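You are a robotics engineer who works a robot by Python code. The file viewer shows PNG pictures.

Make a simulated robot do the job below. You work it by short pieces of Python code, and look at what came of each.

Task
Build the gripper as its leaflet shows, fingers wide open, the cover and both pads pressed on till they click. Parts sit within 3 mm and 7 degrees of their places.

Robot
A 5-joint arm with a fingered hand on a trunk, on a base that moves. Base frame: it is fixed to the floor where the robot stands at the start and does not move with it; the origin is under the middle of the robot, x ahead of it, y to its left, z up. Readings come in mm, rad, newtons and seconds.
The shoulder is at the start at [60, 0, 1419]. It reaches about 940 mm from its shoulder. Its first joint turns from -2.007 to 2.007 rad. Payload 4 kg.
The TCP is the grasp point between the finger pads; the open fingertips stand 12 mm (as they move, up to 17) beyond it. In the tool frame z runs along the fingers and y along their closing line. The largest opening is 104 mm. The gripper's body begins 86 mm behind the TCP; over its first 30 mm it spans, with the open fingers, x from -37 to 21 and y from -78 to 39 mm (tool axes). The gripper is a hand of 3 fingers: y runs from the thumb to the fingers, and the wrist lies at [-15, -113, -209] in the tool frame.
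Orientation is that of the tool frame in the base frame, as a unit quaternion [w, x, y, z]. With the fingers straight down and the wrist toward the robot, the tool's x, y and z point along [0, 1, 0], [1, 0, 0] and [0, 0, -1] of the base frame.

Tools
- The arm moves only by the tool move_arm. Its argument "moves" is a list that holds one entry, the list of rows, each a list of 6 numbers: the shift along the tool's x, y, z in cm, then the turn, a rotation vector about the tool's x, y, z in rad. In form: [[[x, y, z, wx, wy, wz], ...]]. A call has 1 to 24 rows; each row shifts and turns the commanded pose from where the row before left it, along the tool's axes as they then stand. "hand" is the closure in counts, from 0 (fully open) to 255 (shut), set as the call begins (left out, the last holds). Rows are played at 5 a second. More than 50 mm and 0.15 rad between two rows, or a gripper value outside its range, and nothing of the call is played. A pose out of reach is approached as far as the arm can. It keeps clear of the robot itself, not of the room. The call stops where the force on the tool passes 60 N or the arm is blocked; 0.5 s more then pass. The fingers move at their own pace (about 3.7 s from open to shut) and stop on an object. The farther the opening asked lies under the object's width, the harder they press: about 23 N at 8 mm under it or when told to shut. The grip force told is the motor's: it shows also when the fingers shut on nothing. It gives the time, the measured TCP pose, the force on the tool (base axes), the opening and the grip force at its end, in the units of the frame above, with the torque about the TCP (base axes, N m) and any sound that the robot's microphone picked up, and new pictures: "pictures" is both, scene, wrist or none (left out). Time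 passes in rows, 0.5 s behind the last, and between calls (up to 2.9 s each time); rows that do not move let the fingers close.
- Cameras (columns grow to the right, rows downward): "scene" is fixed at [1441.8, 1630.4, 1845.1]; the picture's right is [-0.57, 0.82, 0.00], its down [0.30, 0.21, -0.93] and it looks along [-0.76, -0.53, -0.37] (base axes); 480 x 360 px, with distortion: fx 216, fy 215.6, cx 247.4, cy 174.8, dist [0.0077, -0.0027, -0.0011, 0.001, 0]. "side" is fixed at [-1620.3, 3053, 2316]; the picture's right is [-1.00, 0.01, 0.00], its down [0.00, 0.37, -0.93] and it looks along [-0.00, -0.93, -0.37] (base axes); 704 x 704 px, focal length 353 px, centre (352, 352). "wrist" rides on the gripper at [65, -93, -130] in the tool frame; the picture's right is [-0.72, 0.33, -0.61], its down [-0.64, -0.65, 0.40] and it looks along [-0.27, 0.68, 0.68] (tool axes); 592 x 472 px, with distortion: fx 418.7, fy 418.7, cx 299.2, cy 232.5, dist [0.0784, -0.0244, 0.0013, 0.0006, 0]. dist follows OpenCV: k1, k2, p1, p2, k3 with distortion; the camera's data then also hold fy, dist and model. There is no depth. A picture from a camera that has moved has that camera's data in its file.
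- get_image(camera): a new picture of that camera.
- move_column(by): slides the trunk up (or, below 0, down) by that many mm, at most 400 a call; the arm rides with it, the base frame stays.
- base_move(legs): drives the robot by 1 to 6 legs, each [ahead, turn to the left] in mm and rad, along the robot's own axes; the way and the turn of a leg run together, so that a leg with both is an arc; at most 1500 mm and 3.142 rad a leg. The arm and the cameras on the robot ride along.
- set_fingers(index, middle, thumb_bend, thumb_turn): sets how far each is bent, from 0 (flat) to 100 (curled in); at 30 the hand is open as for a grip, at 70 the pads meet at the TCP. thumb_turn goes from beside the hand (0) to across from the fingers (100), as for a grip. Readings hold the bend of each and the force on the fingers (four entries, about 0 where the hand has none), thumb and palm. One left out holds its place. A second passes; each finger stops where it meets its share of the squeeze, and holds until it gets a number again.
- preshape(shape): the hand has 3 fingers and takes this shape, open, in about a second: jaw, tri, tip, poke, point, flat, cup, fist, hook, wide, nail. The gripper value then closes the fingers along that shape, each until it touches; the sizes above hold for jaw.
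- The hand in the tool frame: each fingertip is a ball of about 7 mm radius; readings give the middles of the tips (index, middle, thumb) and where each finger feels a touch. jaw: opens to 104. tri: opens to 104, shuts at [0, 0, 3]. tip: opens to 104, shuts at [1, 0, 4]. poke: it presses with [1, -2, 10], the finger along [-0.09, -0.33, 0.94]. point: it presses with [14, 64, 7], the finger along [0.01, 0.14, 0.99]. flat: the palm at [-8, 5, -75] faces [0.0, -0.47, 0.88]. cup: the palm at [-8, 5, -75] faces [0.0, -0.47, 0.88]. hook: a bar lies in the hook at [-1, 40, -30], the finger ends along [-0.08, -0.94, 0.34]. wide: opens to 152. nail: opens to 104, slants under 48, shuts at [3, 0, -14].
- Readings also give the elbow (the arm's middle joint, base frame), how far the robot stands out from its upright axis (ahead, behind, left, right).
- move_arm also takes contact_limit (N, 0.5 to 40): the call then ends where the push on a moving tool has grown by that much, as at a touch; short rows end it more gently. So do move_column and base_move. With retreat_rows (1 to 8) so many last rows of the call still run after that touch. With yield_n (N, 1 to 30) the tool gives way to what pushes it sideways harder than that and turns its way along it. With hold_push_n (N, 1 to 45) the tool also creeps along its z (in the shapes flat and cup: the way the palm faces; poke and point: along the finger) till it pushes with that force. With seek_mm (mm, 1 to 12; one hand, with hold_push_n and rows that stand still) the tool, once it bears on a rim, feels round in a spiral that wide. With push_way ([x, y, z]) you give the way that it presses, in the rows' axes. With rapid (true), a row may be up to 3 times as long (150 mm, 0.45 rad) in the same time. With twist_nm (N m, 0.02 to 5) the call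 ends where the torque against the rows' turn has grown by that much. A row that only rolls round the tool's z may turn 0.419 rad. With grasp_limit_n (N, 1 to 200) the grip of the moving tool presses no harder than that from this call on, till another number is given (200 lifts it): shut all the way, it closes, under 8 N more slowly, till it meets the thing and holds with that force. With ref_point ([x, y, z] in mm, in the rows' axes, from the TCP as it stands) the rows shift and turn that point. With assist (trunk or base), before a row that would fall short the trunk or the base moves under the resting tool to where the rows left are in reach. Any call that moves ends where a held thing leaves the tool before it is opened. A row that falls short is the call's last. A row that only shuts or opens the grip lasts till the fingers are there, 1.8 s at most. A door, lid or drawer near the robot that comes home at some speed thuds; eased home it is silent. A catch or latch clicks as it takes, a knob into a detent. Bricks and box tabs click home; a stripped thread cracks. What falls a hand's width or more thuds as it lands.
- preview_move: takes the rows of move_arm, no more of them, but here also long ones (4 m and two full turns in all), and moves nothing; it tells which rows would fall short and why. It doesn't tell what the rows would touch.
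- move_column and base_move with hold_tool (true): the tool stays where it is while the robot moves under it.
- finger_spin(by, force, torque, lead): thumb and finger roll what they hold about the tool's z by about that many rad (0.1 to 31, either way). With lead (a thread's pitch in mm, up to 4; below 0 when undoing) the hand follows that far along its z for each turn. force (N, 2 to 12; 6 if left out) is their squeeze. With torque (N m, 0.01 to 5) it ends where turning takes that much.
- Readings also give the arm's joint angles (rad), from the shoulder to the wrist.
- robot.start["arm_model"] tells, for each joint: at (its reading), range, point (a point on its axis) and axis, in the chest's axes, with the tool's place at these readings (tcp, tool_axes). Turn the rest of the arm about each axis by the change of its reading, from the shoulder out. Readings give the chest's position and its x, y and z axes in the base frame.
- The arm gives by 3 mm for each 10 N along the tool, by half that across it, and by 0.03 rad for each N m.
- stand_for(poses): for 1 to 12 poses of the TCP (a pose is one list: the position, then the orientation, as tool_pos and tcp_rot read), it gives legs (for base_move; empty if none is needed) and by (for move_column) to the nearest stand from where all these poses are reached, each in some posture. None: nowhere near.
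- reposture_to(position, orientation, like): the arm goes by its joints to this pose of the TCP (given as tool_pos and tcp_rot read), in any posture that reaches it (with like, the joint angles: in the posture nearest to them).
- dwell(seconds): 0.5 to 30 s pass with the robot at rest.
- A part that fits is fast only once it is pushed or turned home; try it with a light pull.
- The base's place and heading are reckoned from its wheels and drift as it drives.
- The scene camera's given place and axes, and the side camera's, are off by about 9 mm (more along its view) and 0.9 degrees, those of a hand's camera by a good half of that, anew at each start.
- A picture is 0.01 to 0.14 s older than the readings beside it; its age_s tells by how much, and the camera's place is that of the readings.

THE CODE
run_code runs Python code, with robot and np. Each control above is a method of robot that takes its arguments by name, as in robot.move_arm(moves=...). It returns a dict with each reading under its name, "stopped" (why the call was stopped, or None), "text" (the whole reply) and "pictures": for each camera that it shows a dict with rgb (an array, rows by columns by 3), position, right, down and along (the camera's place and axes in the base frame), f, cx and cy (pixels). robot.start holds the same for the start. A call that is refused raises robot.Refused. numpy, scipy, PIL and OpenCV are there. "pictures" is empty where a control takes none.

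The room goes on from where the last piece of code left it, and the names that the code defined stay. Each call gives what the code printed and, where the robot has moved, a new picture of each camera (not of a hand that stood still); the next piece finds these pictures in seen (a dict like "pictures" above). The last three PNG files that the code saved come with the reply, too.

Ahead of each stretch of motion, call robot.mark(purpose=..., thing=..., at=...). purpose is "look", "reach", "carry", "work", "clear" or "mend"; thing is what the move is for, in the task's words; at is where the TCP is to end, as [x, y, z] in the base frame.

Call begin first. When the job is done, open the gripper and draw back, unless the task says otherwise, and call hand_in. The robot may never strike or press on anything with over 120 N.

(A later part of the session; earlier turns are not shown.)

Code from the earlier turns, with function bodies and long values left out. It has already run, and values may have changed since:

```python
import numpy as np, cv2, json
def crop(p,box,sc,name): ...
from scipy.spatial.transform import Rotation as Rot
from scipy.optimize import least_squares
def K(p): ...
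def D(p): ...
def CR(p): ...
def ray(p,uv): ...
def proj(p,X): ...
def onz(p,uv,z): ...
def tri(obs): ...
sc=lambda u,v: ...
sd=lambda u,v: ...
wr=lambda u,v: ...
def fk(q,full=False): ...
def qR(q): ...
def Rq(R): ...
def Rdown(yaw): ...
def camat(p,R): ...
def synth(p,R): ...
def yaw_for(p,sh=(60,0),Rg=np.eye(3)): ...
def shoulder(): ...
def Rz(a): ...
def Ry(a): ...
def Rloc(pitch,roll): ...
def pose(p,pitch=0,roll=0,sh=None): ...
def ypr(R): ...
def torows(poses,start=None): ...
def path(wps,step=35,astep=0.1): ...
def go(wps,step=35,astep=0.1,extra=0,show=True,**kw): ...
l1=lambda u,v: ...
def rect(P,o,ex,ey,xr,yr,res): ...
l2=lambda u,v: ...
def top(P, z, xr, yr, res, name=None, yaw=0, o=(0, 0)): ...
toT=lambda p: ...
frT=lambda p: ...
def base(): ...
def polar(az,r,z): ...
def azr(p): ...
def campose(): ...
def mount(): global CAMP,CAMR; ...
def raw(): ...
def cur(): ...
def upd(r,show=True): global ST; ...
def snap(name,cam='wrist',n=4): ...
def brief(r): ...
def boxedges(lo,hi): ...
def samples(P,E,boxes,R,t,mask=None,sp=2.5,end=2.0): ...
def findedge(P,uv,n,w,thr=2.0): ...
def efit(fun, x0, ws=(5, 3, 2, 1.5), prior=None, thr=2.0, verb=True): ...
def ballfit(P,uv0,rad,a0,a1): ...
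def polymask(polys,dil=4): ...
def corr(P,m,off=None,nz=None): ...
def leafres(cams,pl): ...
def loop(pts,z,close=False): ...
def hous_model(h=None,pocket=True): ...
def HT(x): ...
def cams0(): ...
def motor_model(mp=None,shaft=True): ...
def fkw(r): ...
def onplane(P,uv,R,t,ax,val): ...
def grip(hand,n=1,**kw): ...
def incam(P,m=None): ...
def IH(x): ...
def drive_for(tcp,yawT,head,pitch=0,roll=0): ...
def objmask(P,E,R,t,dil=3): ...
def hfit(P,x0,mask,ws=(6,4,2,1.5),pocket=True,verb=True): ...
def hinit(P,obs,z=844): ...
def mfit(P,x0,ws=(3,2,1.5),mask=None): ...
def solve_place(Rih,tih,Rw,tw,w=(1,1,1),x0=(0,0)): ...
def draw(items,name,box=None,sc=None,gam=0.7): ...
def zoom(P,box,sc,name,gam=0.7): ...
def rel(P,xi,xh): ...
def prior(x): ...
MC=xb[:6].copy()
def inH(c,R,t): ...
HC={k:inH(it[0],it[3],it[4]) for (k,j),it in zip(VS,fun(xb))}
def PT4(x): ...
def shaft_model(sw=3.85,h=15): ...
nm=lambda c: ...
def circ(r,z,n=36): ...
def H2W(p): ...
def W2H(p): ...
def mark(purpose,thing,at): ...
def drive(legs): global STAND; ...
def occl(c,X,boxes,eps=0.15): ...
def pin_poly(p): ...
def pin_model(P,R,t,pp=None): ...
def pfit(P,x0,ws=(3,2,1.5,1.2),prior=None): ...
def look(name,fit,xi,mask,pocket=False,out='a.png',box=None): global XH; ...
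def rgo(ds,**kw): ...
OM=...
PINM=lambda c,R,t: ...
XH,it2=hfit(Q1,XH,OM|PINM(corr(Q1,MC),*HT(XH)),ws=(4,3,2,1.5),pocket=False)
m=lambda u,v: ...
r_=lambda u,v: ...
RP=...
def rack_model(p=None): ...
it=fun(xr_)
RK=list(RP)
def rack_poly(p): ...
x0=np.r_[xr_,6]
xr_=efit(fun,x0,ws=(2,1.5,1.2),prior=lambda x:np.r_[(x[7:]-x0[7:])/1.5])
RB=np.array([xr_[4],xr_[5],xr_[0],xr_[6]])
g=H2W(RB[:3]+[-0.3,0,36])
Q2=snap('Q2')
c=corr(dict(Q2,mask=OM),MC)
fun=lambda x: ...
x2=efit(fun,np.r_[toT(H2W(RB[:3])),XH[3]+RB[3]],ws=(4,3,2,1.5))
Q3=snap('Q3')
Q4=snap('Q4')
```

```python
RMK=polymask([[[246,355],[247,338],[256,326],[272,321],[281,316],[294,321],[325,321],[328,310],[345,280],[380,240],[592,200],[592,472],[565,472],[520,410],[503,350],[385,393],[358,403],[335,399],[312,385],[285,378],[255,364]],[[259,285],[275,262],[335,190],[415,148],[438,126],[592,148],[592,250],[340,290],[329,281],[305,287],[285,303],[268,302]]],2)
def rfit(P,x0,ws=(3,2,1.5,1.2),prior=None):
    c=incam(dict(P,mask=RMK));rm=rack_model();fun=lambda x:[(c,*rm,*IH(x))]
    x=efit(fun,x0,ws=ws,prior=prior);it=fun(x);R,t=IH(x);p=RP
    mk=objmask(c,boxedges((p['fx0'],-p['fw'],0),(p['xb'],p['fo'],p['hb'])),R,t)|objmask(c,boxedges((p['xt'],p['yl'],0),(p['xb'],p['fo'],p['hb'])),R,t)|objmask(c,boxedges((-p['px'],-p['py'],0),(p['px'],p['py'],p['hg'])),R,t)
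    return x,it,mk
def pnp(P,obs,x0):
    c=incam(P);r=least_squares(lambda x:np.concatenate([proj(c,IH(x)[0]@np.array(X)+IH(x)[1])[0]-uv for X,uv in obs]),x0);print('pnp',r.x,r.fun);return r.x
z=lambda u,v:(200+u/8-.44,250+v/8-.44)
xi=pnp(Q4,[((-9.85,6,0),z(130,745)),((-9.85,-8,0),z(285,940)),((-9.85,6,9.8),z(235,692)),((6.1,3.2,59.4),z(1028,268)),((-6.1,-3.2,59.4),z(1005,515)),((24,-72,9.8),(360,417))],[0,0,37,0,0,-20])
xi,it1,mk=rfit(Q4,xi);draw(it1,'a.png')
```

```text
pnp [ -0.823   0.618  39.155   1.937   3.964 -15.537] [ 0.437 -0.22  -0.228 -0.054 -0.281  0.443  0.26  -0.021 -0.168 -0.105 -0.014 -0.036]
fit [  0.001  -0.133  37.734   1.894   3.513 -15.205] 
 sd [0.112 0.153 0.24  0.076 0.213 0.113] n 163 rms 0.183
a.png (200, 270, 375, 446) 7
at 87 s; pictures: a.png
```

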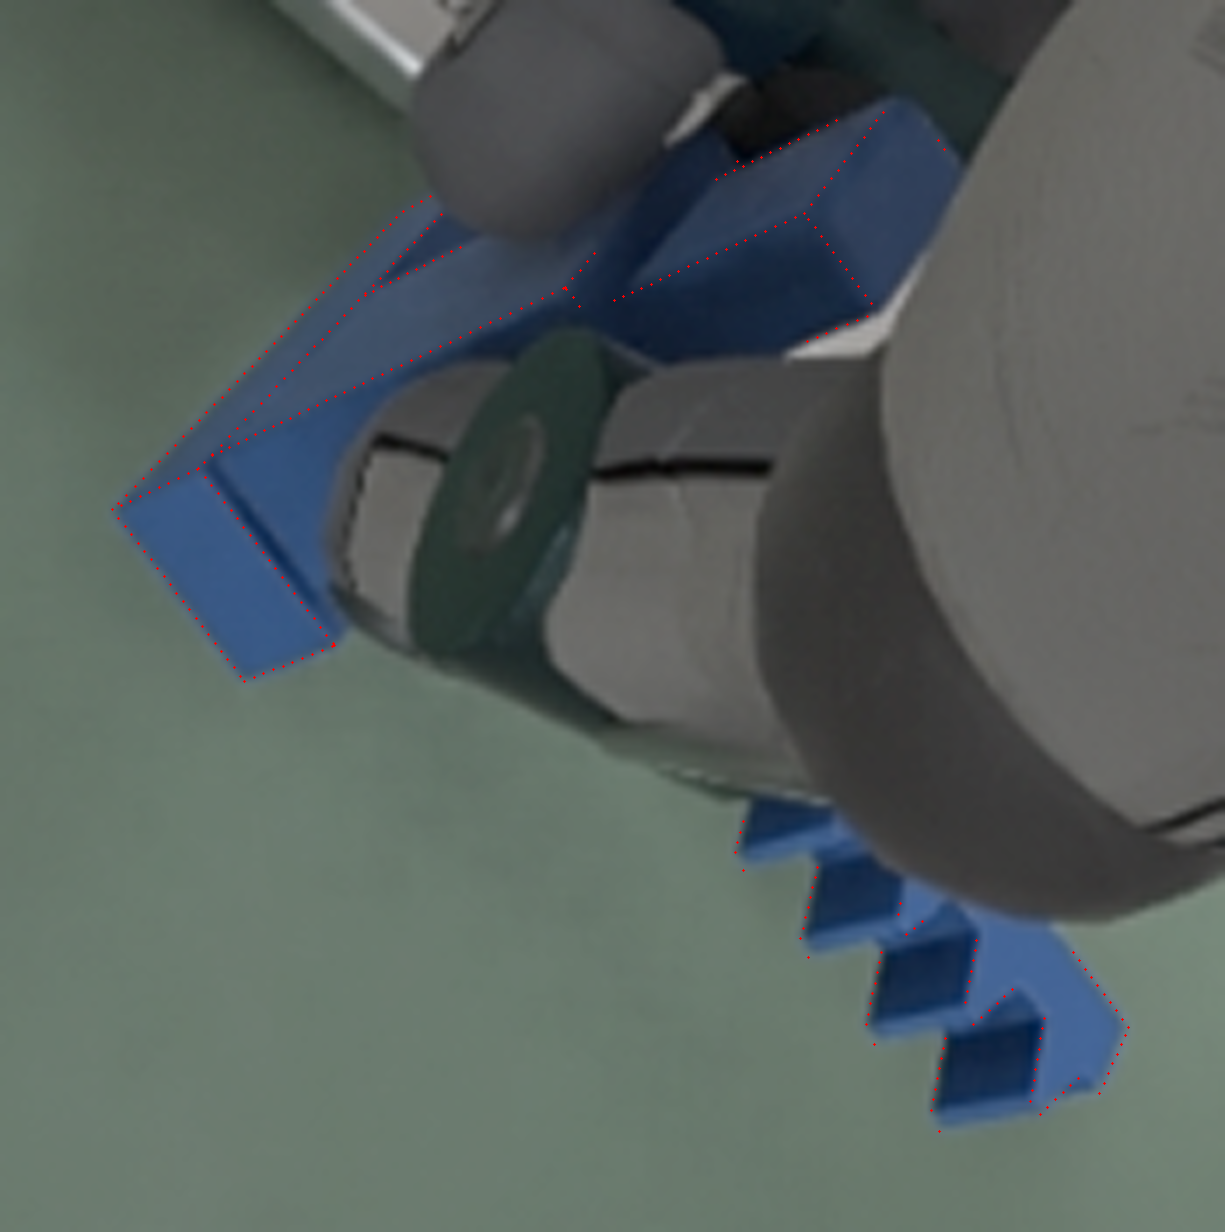

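```python
def solve_drive(Rih,tih,Rw,tw,turn=0,x0=(0,0)):
    b=base();u=np.array([np.cos(b[2]+turn/2),np.sin(b[2]+turn/2),0]);sh0=shoulder()+60*(Rz(b[2]+turn)-Rz(b[2]))[:,0]
    def f(x):
        R=pose(x[:3],x[3],x[4],sh=sh0+u*x[5]);return np.r_[x[:3]+R@tih-tw,np.degrees(Rot.from_matrix(Rw.T@R@Rih).as_rotvec())]
    r=least_squares(f,np.r_[tw,x0,0],x_scale=[1,1,1,.01,.01,10]);return r.x
Rh,th=HT(XH);x=solve_drive(*IH(xi),Rh,H2W([0,55.7,10]));print(x,np.degrees(x[3:5]))
go([(*H2W([-90,0,65]),x[3],x[4]),(*H2W([-45,55,80]),x[3],x[4])],step=28,show=False)
Q5=snap('Q5');xi,it1,mk=rfit(Q5,xi);draw(it1,'a.png');print(solve_drive(*IH(xi),Rh,H2W([0,55.7,10])))
```

```text
[674.734 110.742 892.245  -0.057  -0.063 -31.417] [-3.28  -3.612]
   touch: [[2.6, 8.6, 3.0], [-7.4, 10.2, 5.2], [-0.8, -7.2, 2.6]]
t 88.1 pos [632.028 124.453 923.513] T [-63.84   82.308 923.513] ypr(T) [13.431 -3.26  -3.644] F [0.4, 0.4, -0.6] Tq [0.01, 0.01, -0.03] w 8.6 g 8.1 tips [[7.9, 10.0, 2.8], [-8.1, 13.9, 4.4], [-0.4, -12.1, 3.7]] ff [1.2, 8.0, 0.0, 0.0, 8.2, 0.0] stop None
fit [  0.054  -0.444  37.279   2.204   3.786 -14.245] 
 sd [0.125 0.183 0.291 0.095 0.238 0.122] n 148 rms 0.195
a.png (200, 269, 375, 444) 7
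[674.94  110.898 891.796  -0.062  -0.071 -18.01 ]
at 88 s; pictures: scene, wrist, side, a.png
```

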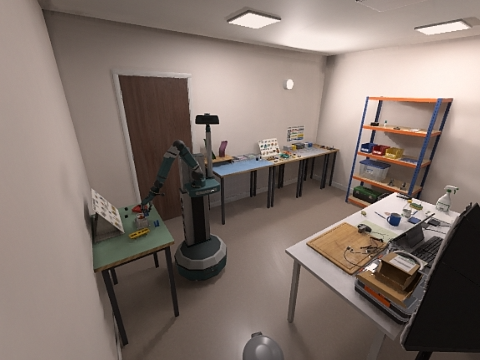

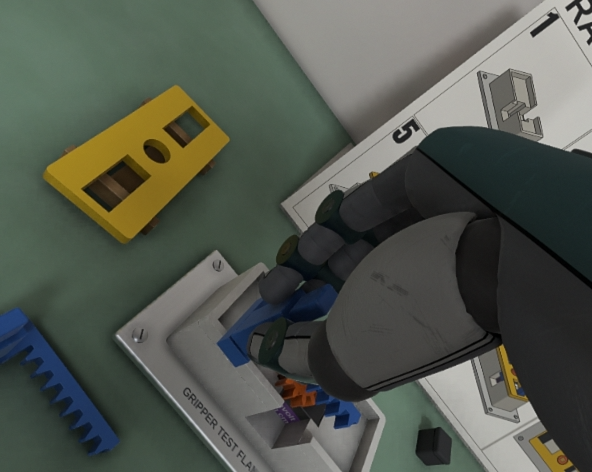

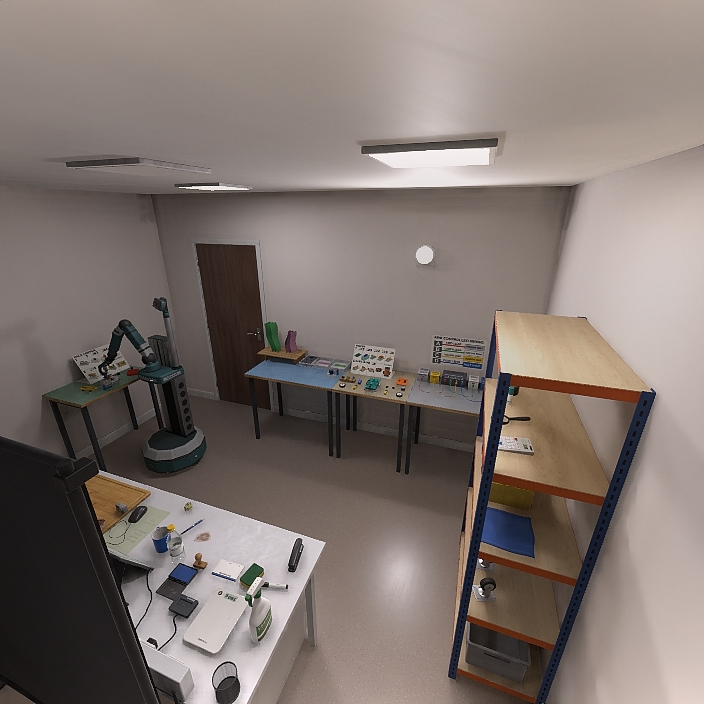

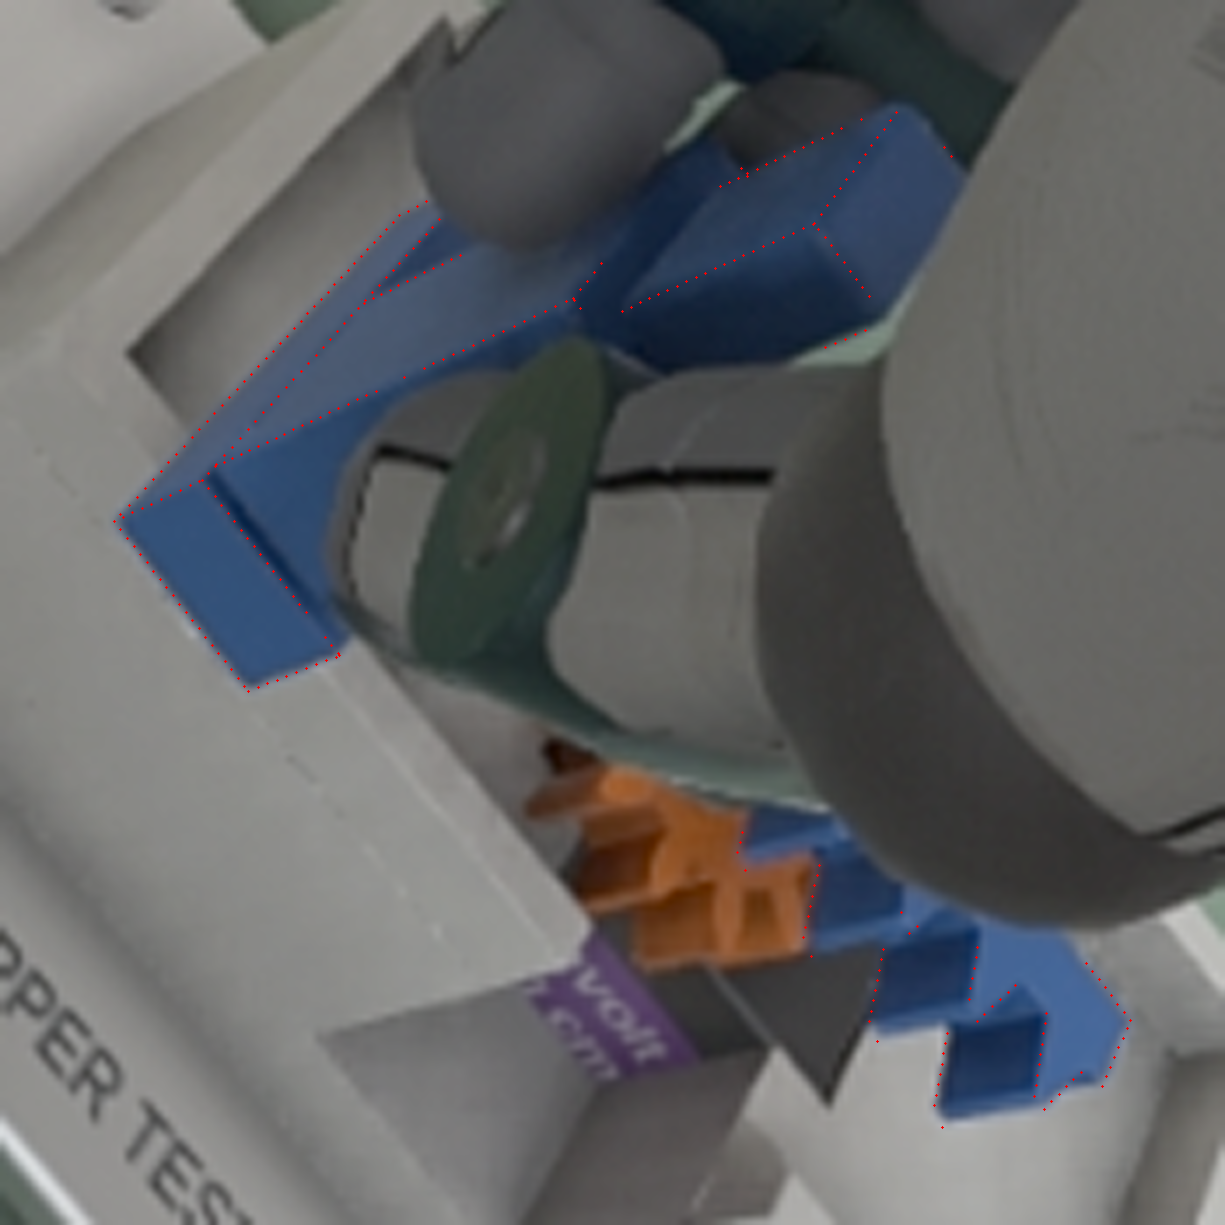

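```python
x,e=solve_place(*IH(xi),Rh,H2W([0,55.4,16]),w=(.2,1,1));print(x,e)
go([(*(x[:3]+[0,0,22]),*x[3:],24),(*x,8)],show=False)
def look(name,fit,xi,mask,pocket=False,out='a.png',box=None,pin=True,extra=None):
    global XH
    P=snap(name);xi,it1,mk=fit(P,xi);c=corr(P,MC);mm=mask|mk
    if pin: mm=mm|PINM(c,*HT(XH))
    if extra: mm=mm|extra(c)
    XH,it2=hfit(P,XH,mm,ws=(4,3,2,1.5),pocket=pocket);HC[name]=inH(it2[0][0],*HT(XH));print('REL',*rel(P,xi,XH))
    if out: draw(it2+it1,out,box=box)
    return P,xi
Q6,xi=look('Q6',rfit,xi,RMK)
```

```text
[675.113 111.48  897.756  -0.058  -0.108] [-1.395 -0.009 -0.042]
   touch: [[2.1, 8.9, 3.0], [-8.2, 10.0, 4.9], [-0.2, -7.2, 3.0]]
t 89.9 pos [677.701 109.955 899.129] T [-15.982  84.723 899.129] ypr(T) [12.721 -3.313 -6.097] F [-0.3, 0.8, -0.5] Tq [-0.03, -0.03, -0.02] w 9.8 g 7.6 tips [[8.6, 10.5, 2.9], [-9.7, 13.2, 4.3], [-0.4, -12.1, 3.7]] ff [0.5, 8.4, 0.1, 0.1, 8.2, 0.0] stop None
fit [ -1.372   0.896  38.656   0.903   2.682 -15.271] 
 sd [0.207 0.303 0.574 0.1   0.194 0.169] n 125 rms 0.184
fit [-12.546  29.397 846.197   3.376] 
 sd [0.152 0.052 0.223 0.047] n 221 rms 0.159
REL [ 3.732 52.265 14.57 ] [-2.45  -1.281 -1.219]
a.png (149, 253, 393, 472) 5
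at 90 s; pictures: scene, wrist, side, a.png
```

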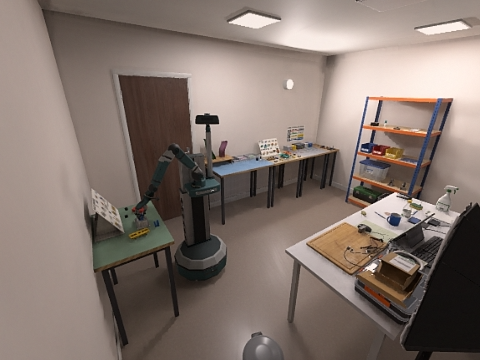

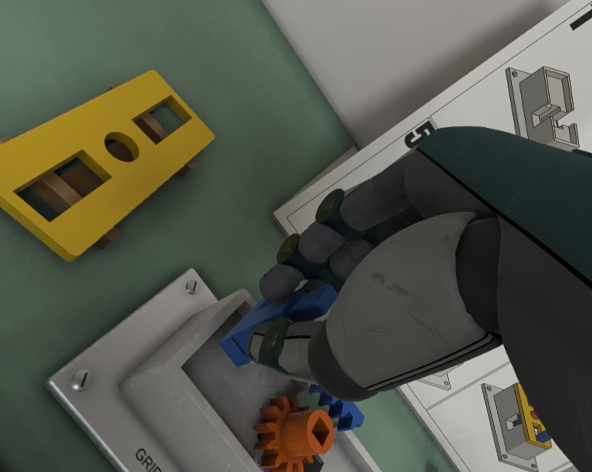

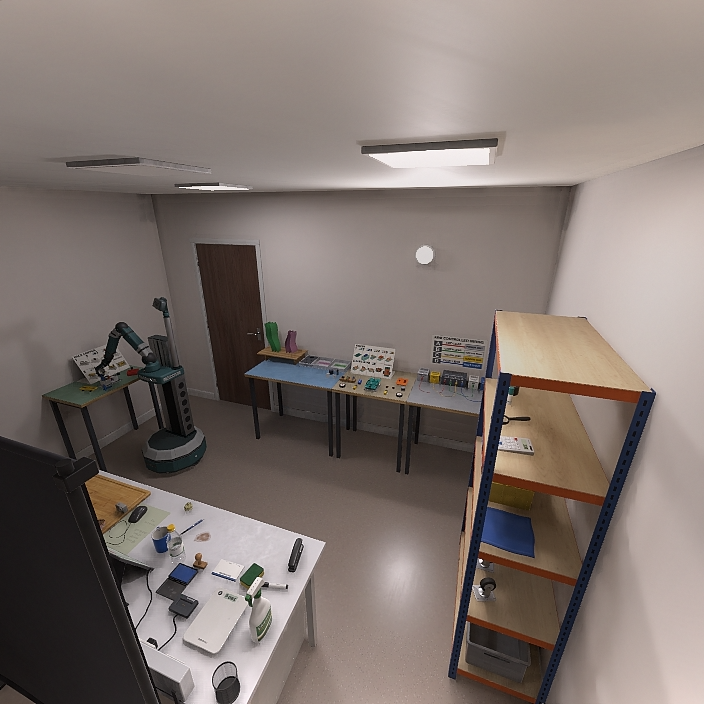

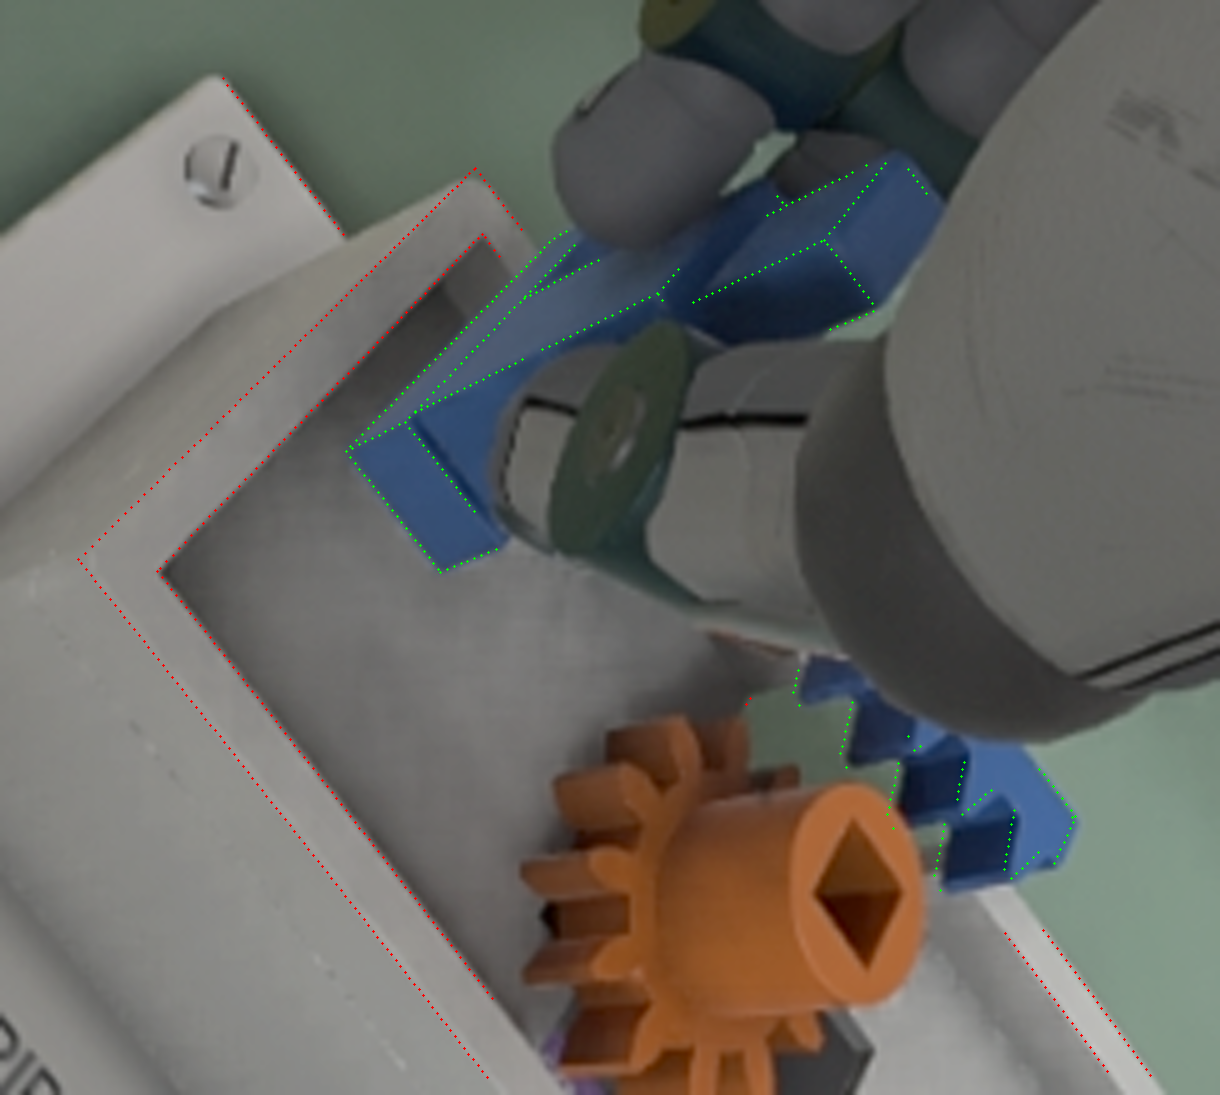

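```python
def cost(items,w=1.2):
    tot=0;n=0
    for P,E,B,R,t in items:
        I,U,uv,nn=samples(P,E,B,R,t);e,ok,g=findedge(P,uv,nn,w);d=((e-uv)*nn).sum(1)
        tot+=(ok*np.minimum(1,g/8)*np.exp(-.5*(d/.4)**2)).sum();n+=len(I)
    return tot/n
def multi(fit,P,x0,n=6,sd=(.6,.6,.8,1,1,1),seed=0):
    import io,contextlib
    rg=np.random.default_rng(seed);out=[]
    for i in range(n):
        with contextlib.redirect_stdout(io.StringIO()): x,it,mk=fit(P,np.array(x0)+(i>0)*rg.normal(size=6)*sd)
        out.append((cost(it),x,it,mk))
    out.sort(key=lambda o:-o[0])
    for o in out[:3]: print('   ',round(o[0],3),o[1])
    return out[0][1:]
xi,it1,mk=multi(rfit,Q6,[-.3,-.2,37.5,2.3,3.4,-14.5],n=8);draw(it1,'a.png');print(rel(Q6,xi,XH))
c=dict(HC['Q6'],mask=RMK);fun=lambda x:[(c,*pin_model(c,*PT4(x)),*PT4(x))];xpp=efit(fun,[0,-.4,0,0],ws=(3,2,1.5))
```

```text
0.703 [ -0.733  -0.073  36.761   1.013   2.719 -15.499]
    0.702 [ -0.731  -0.074  36.756   1.014   2.71  -15.498]
    0.68 [ -0.964   0.276  37.419   0.719   2.308 -15.595]
a.png (202, 269, 379, 447) 7
(array([ 2.507, 52.746, 16.361]), array([-2.338, -1.237, -1.444]))
fit [-0.559 -0.691 -0.317 -1.409] 
 sd [0.316 0.287 0.438 0.241] n 132 rms 0.293
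at 90 s; pictures: a.png
```

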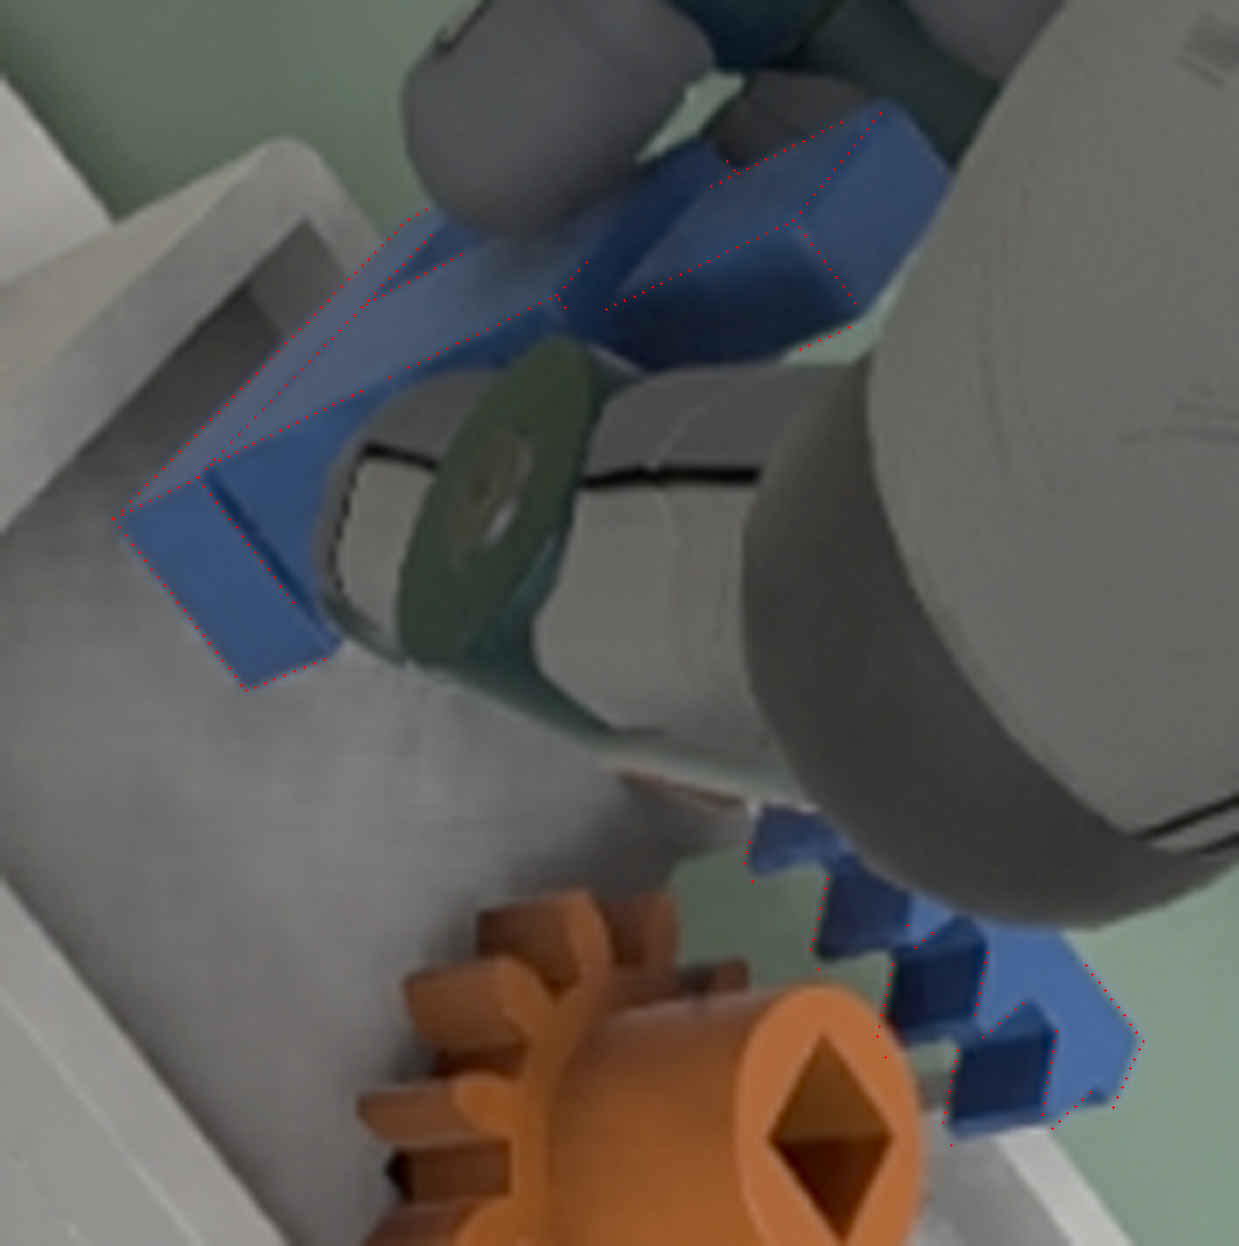

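```python
def rack_model(p=None):
    p=RP if p is None else p;po=rack_poly(p);E=[]
    for z in(0,p['hb']): E+=[e for i,e in enumerate(loop(po,z,True)) if (i<5 or i%4!=2) and not(i==1 and z>0)]
    E+=[(np.r_[q,0],np.r_[q,p['hb']]) for i,q in enumerate(po) if i<4 or (i>4 and i%4==2)]
    b1=((-p['px'],-p['py'],p['hb']),(p['px'],p['py'],p['hp']));b2=((-p['gx'],-p['gy'],p['hp']),(p['gx'],p['gy'],p['hg']))
    E+=[e for e in boxedges(*b1) if max(e[0][2],e[1][2])>p['hb']+1]+[e for e in boxedges(*b2) if max(e[0][2],e[1][2])>p['hp']+1]
    return E,[b1,b2,(po,0,p['hb'])]
c4=incam(dict(Q4,mask=RMK));c2=corr(dict(Q2,mask=polymask([[[226,385],[240,362],[265,356],[310,350],[322,338],[330,305],[380,240],[420,440],[230,405]]],2)),MC)
def fun(x):
    rm=rack_model(dict(zip(RK,x[17:])));a=PT4([x[1],x[2],x[0],x[3]]);b=PT4([x[4],x[5],x[0],x[6]])
    return [(HC['Q1'],*rm,*a),(HC['Q1'],*rm,*b),(HC['L2'],*rm,*b),(c4,*rm,*IH(x[7:13])),(c2,*rm,*HT(x[13:17]))]
x0=np.r_[xr_[:7],0,-.13,37.7,1.9,3.5,-15.2,x2,[RP[k] for k in RK]];x0[17+5]=13.0
xz=efit(fun,x0,ws=(2,1.5,1.2),prior=lambda x:np.r_[(x[17:]-x0[17:])/1.5]);RP.update(dict(zip(RK,xz[17:])));draw(fun(xz)[3:4],'b.png')
xi,it1,mk=multi(rfit,Q6,xi,n=5);print(rel(Q6,xi,XH))
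Rh,th=HT(XH);x,e=solve_place(*IH(xi),Rh,H2W([-0.6,55.0,12.5]),w=(.2,1,1));print(x,e)
go([x],step=3,show=False)
mr=lambda P,x:multi(rfit,P,x,n=4,sd=(.4,.4,.6,.6,.6,.6))
Q7,xi=look('Q7',mr,xi,RMK)
```

```text
fit [ -44.107  -98.244  120.847   -5.172  -99.024  -17.11    -3.717   -0.001   -0.104   37.768    1.912    3.414  -15.213 -111.297    5.528  802.236   -0.639
   -9.848   24.       7.976    9.781   18.168   13.028  -71.804  -12.727    2.39     0.745    8.49     5.898   44.059    6.141    3.276   59.311    7.85
    5.936] 
 sd [0.16  0.09  0.049 0.085 0.06  0.029 0.074 0.148 0.183 0.297 0.08  0.181 0.111 0.235 0.139 0.36  0.186 0.068 0.077 0.042 0.088 0.09  0.126 0.119 0.056 0.067
 0.048 0.046 0.027 0.136 0.052 0.029 0.137 0.013 0.057] n 1192 rms 0.179
b.png (200, 269, 375, 445) 7
    0.729 [ -0.778  -0.003  36.926   0.957   2.819 -15.485]
    0.729 [ -0.78    0.002  36.932   0.954   2.811 -15.486]
    0.721 [ -0.92    0.247  37.344   0.774   2.321 -15.576]
(array([ 2.598, 52.712, 16.204]), array([-2.406, -1.145, -1.435]))
[676.123 113.389 895.428  -0.035  -0.126] [-3.319 -0.02  -0.096]
   touch: [[2.5, 8.7, 2.7], [-8.2, 10.5, 4.3], [-2.3, -6.7, 3.1]]
t 90.6 pos [674.701 113.124 894.498] T [-19.902  86.641 894.498] ypr(T) [13.112 -2.274 -7.709] F [-0.1, -0.7, -0.1] Tq [-0.02, -0.01, -0.01] w 9.2 g 8.0 tips [[9.1, 10.0, 2.6], [-9.7, 13.2, 4.3], [-0.4, -12.1, 3.7]] ff [0.5, 8.3, 0.1, 0.0, 8.2, 0.1] stop None
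    0.709 [ -1.346  -0.22   36.742   0.571   2.571 -13.233]
    0.58 [ -0.571  -1.471  34.737   1.029   3.591 -13.759]
    0.575 [ -0.554  -1.497  34.674   1.033   3.599 -13.728]
fit [-14.078  28.85  845.702   3.44 ] 
 sd [0.174 0.061 0.251 0.055] n 214 rms 0.182
REL [-0.107 54.031 12.317] [-4.    -0.551  2.411]
a.png (161, 249, 396, 472) 5
at 91 s; pictures: scene, wrist, side, b.png, a.png
```

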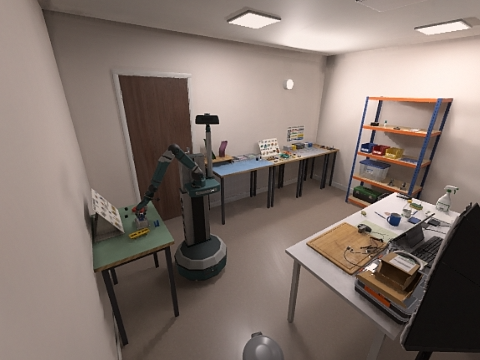

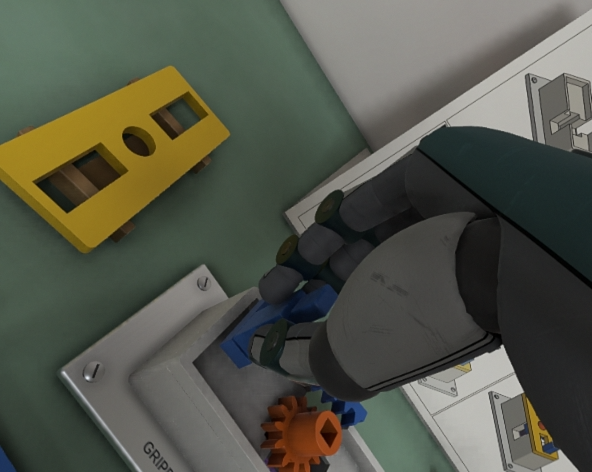

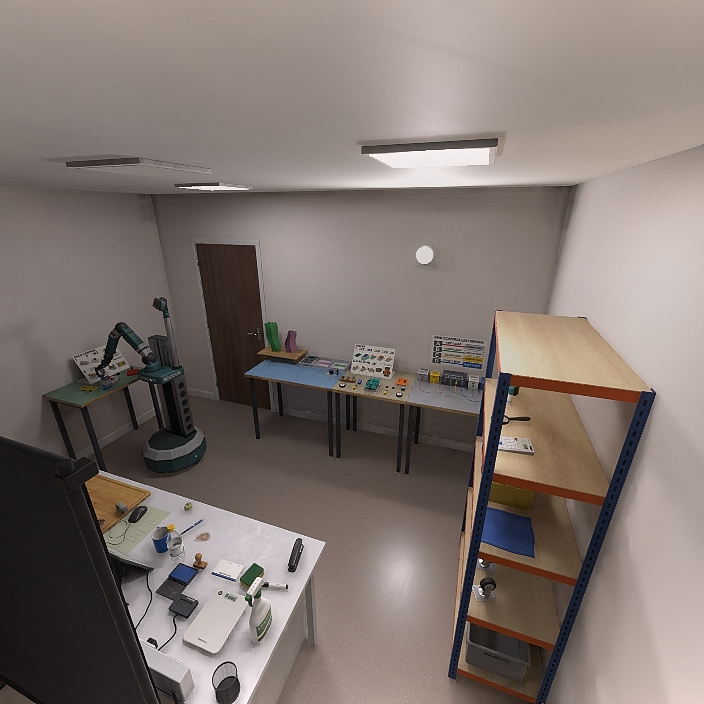

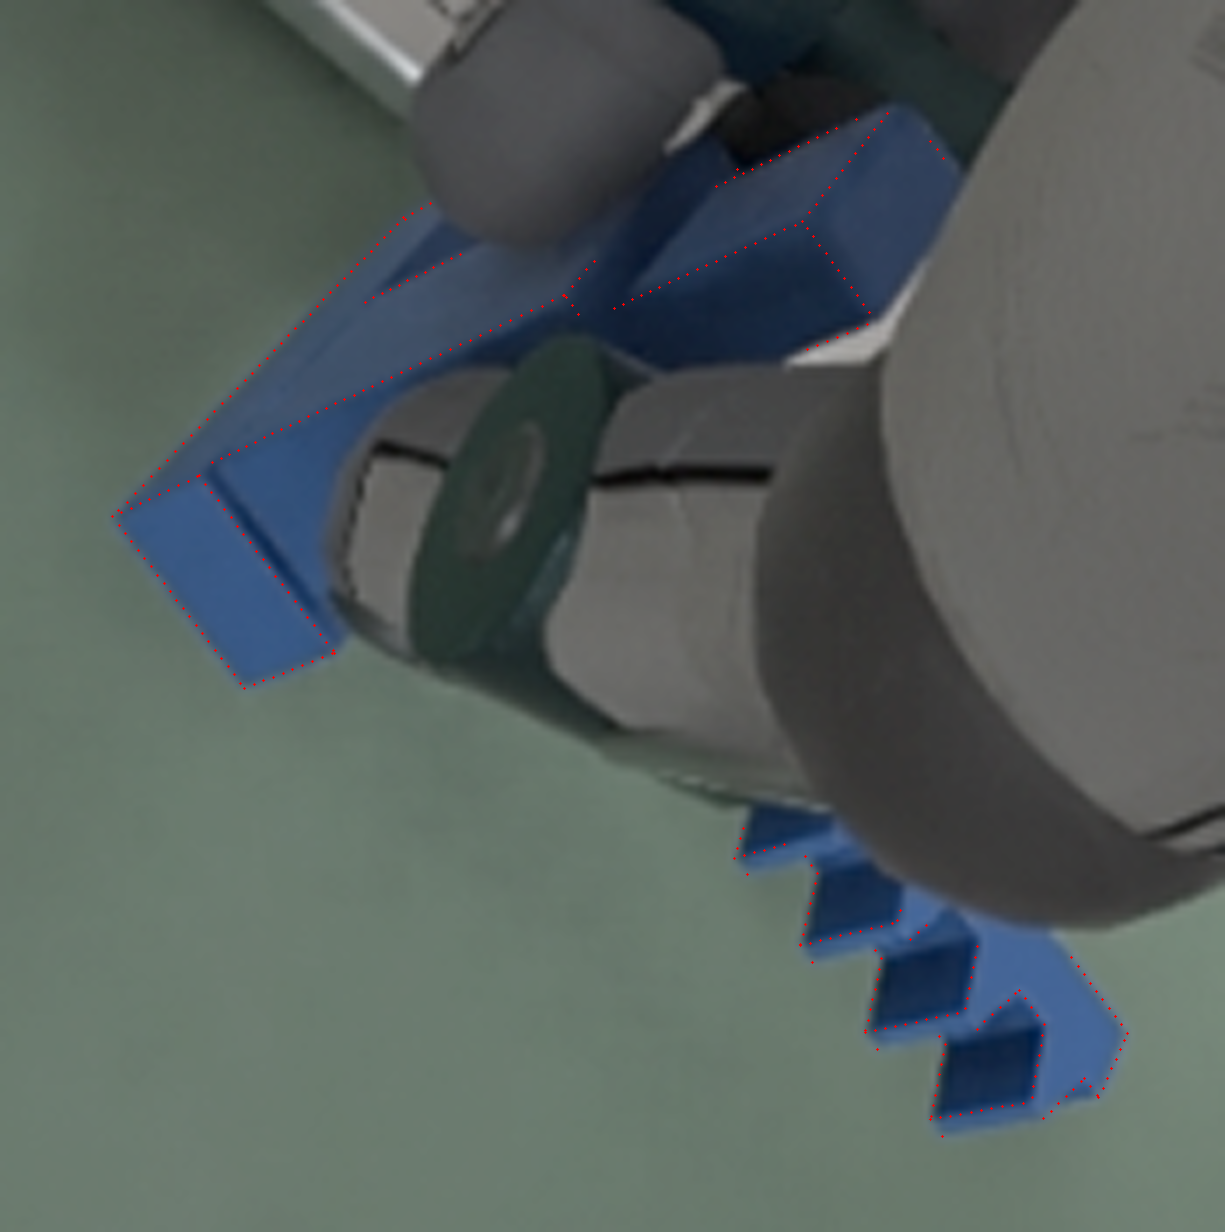

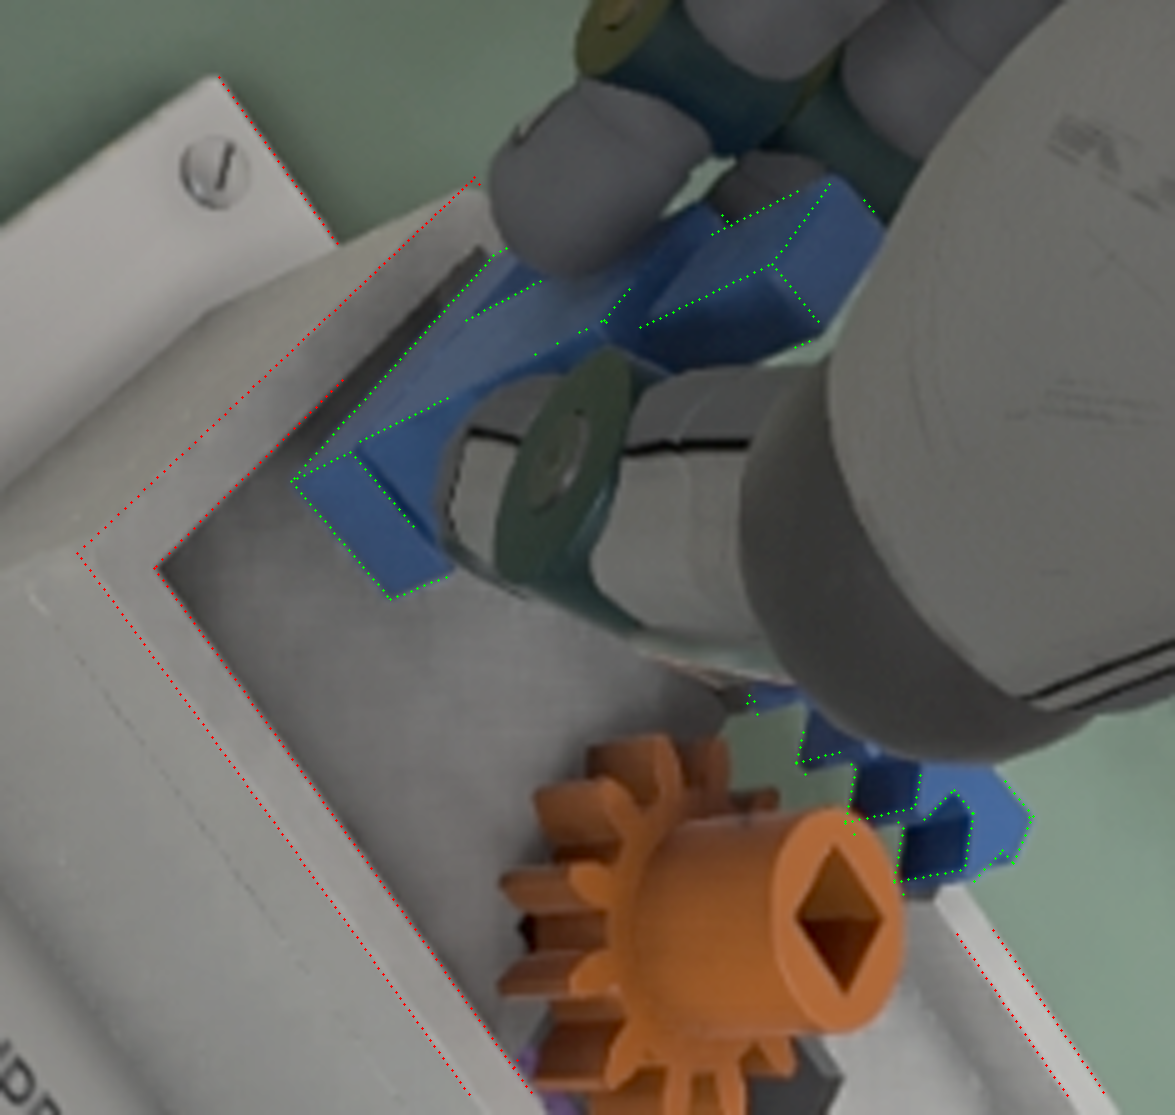

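```python
Rh,th=HT(XH);x,e=solve_place(*IH(xi),Rh@Rz(np.radians(.7)),H2W([-1.8,54.9,8.6]),w=(.2,1,1));print(x,e)
go([(*(x[:3]+[0,0,3]),*x[3:],3),(*x,1.5)],show=False,contact_limit=3)
Q8,xi=look('Q8',mr,xi,RMK)
```

```text
[673.509 113.57  890.883  -0.035  -0.096] [-2.656 -0.015 -0.077]
   touch: [[2.0, 9.2, 2.8], [-8.2, 9.6, 5.0], [-1.2, -7.2, 3.4]]
t 91.6 pos [673.119 114.196 891.984] T [-21.759  87.091 891.984] ypr(T) [12.838 -1.892 -5.461] F [0.9, 0.2, -0.6] Tq [0.01, 0.01, -0.02] w 9.2 g 8.0 tips [[9.1, 10.0, 2.6], [-9.7, 13.2, 4.3], [-0.4, -12.1, 3.7]] ff [0.5, 8.3, 0.0, 0.1, 8.2, 0.1] stop None
    0.626 [ -1.662  -0.007  37.263   0.381   2.628 -13.393]
    0.517 [  0.585  -1.758  33.338   1.434   2.156 -13.314]
    0.516 [  0.588  -1.765  33.329   1.423   2.179 -13.322]
fit [-14.597  29.076 847.094   3.291] 
 sd [0.174 0.066 0.247 0.053] n 201 rms 0.177
REL [-1.785 54.829  7.81 ] [-2.855  0.128  0.393]
a.png (170, 247, 416, 472) 5
at 92 s; pictures: scene, wrist, side, a.png
```

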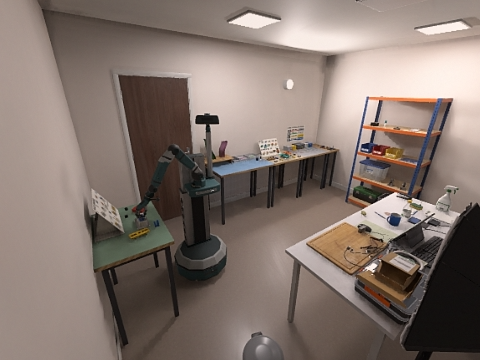

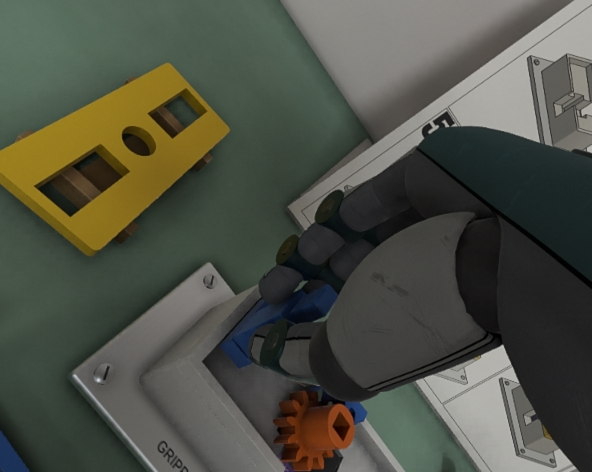

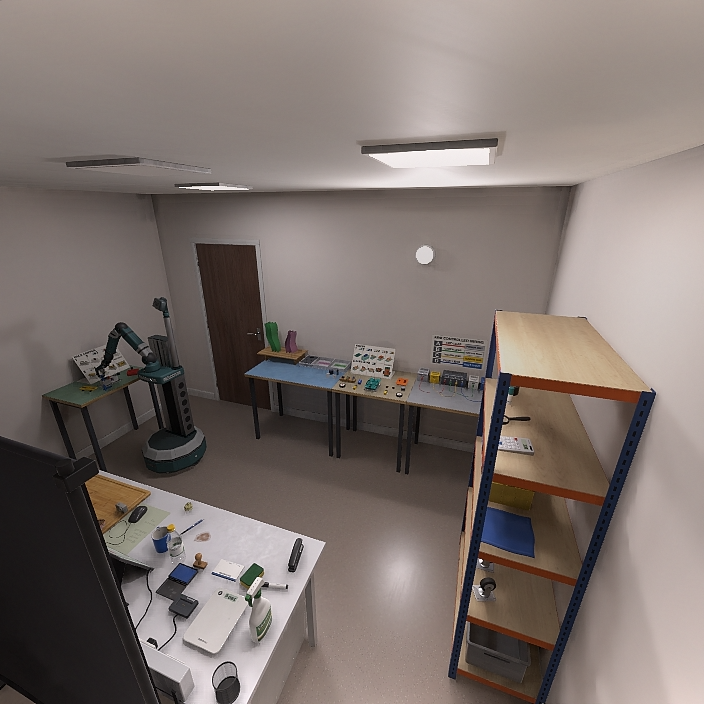

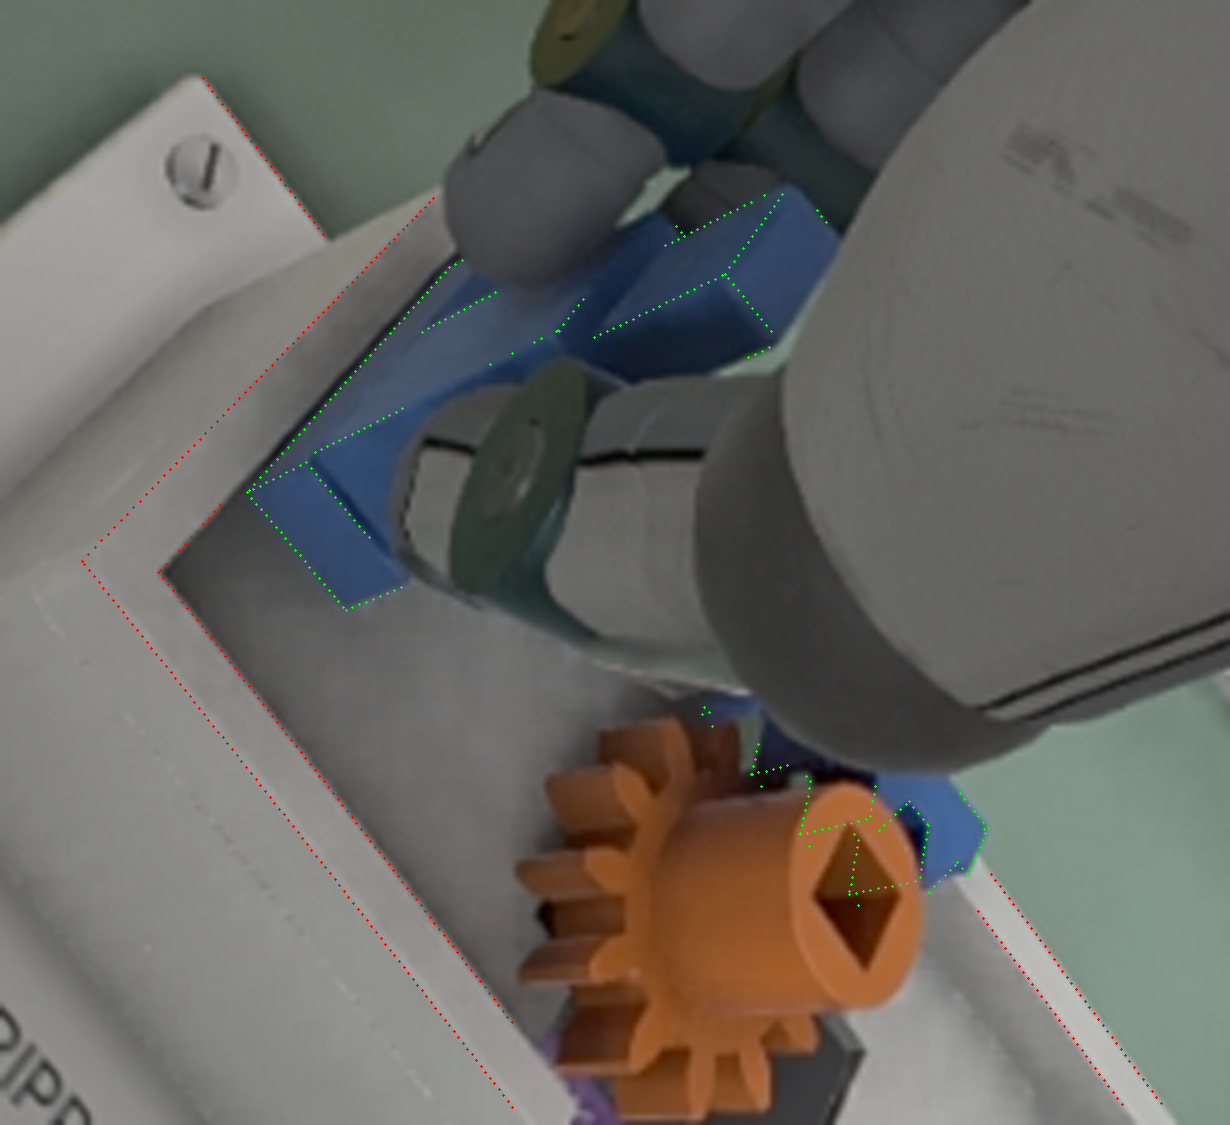

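```python
def rfit(P,x0,ws=(3,2,1.5,1.2),prior=None):
    cw=corr(P,MC);hub=objmask(cw,circ(9.2,10)+circ(9.2,28),*HT(XH),dil=5)
    c=incam(dict(P,mask=RMK|hub));rm=rack_model();fun=lambda x:[(c,*rm,*IH(x))]
    x=efit(fun,x0,ws=ws,prior=prior);it=fun(x);R,t=IH(x);p=RP
    return x,it,rackmask(c,R,t)
def rackmask(c,R,t):
    p=RP;return objmask(c,boxedges((p['fx0'],-p['fw'],0),(p['xb'],p['fo'],p['hb'])),R,t)|objmask(c,boxedges((p['xt'],p['yl'],0),(p['xb'],p['fo'],p['hb'])),R,t)|objmask(c,boxedges((-p['px'],-p['py'],0),(p['px'],p['py'],p['hg'])),R,t)
rgo([(2.1,0.2,0.3),(2.1,0.2,-7.5)],step=1.2,contact_limit=2.5)
Q9,xi=look('Q9',mr,xi,RMK)
```

```text
touch: [[1.6, 8.3, 3.0], [-7.5, 10.5, 3.6], [-0.9, -6.8, 3.4]]
t 93.9 pos [675.425 113.756 883.058] T [-19.445  87.487 883.058] ypr(T) [13.041 -1.812 -5.347] F [-0.1, -0.1, 0.3] Tq [-0.01, 0.0, -0.03] w 9.2 g 8.2 tips [[9.1, 10.0, 2.6], [-9.7, 13.2, 4.3], [-0.4, -12.1, 3.7]] ff [0.5, 8.6, 0.0, 0.0, 8.5, 0.1] stop None
    0.532 [ -2.382  -0.899  35.82   -1.515   1.555 -13.614]
    0.494 [ -2.623   1.696  40.724   0.749   2.995 -12.608]
    0.49 [ -2.691   1.813  40.969   0.804   3.077 -12.593]
fit [-14.521  29.105 844.946   3.449] 
 sd [0.167 0.068 0.233 0.054] n 203 rms 0.157
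REL [-0.186 54.267  2.481] [-4.541 -1.076  0.126]
a.png (175, 245, 424, 472) 5
at 94 s; pictures: scene, wrist, side, a.png
```

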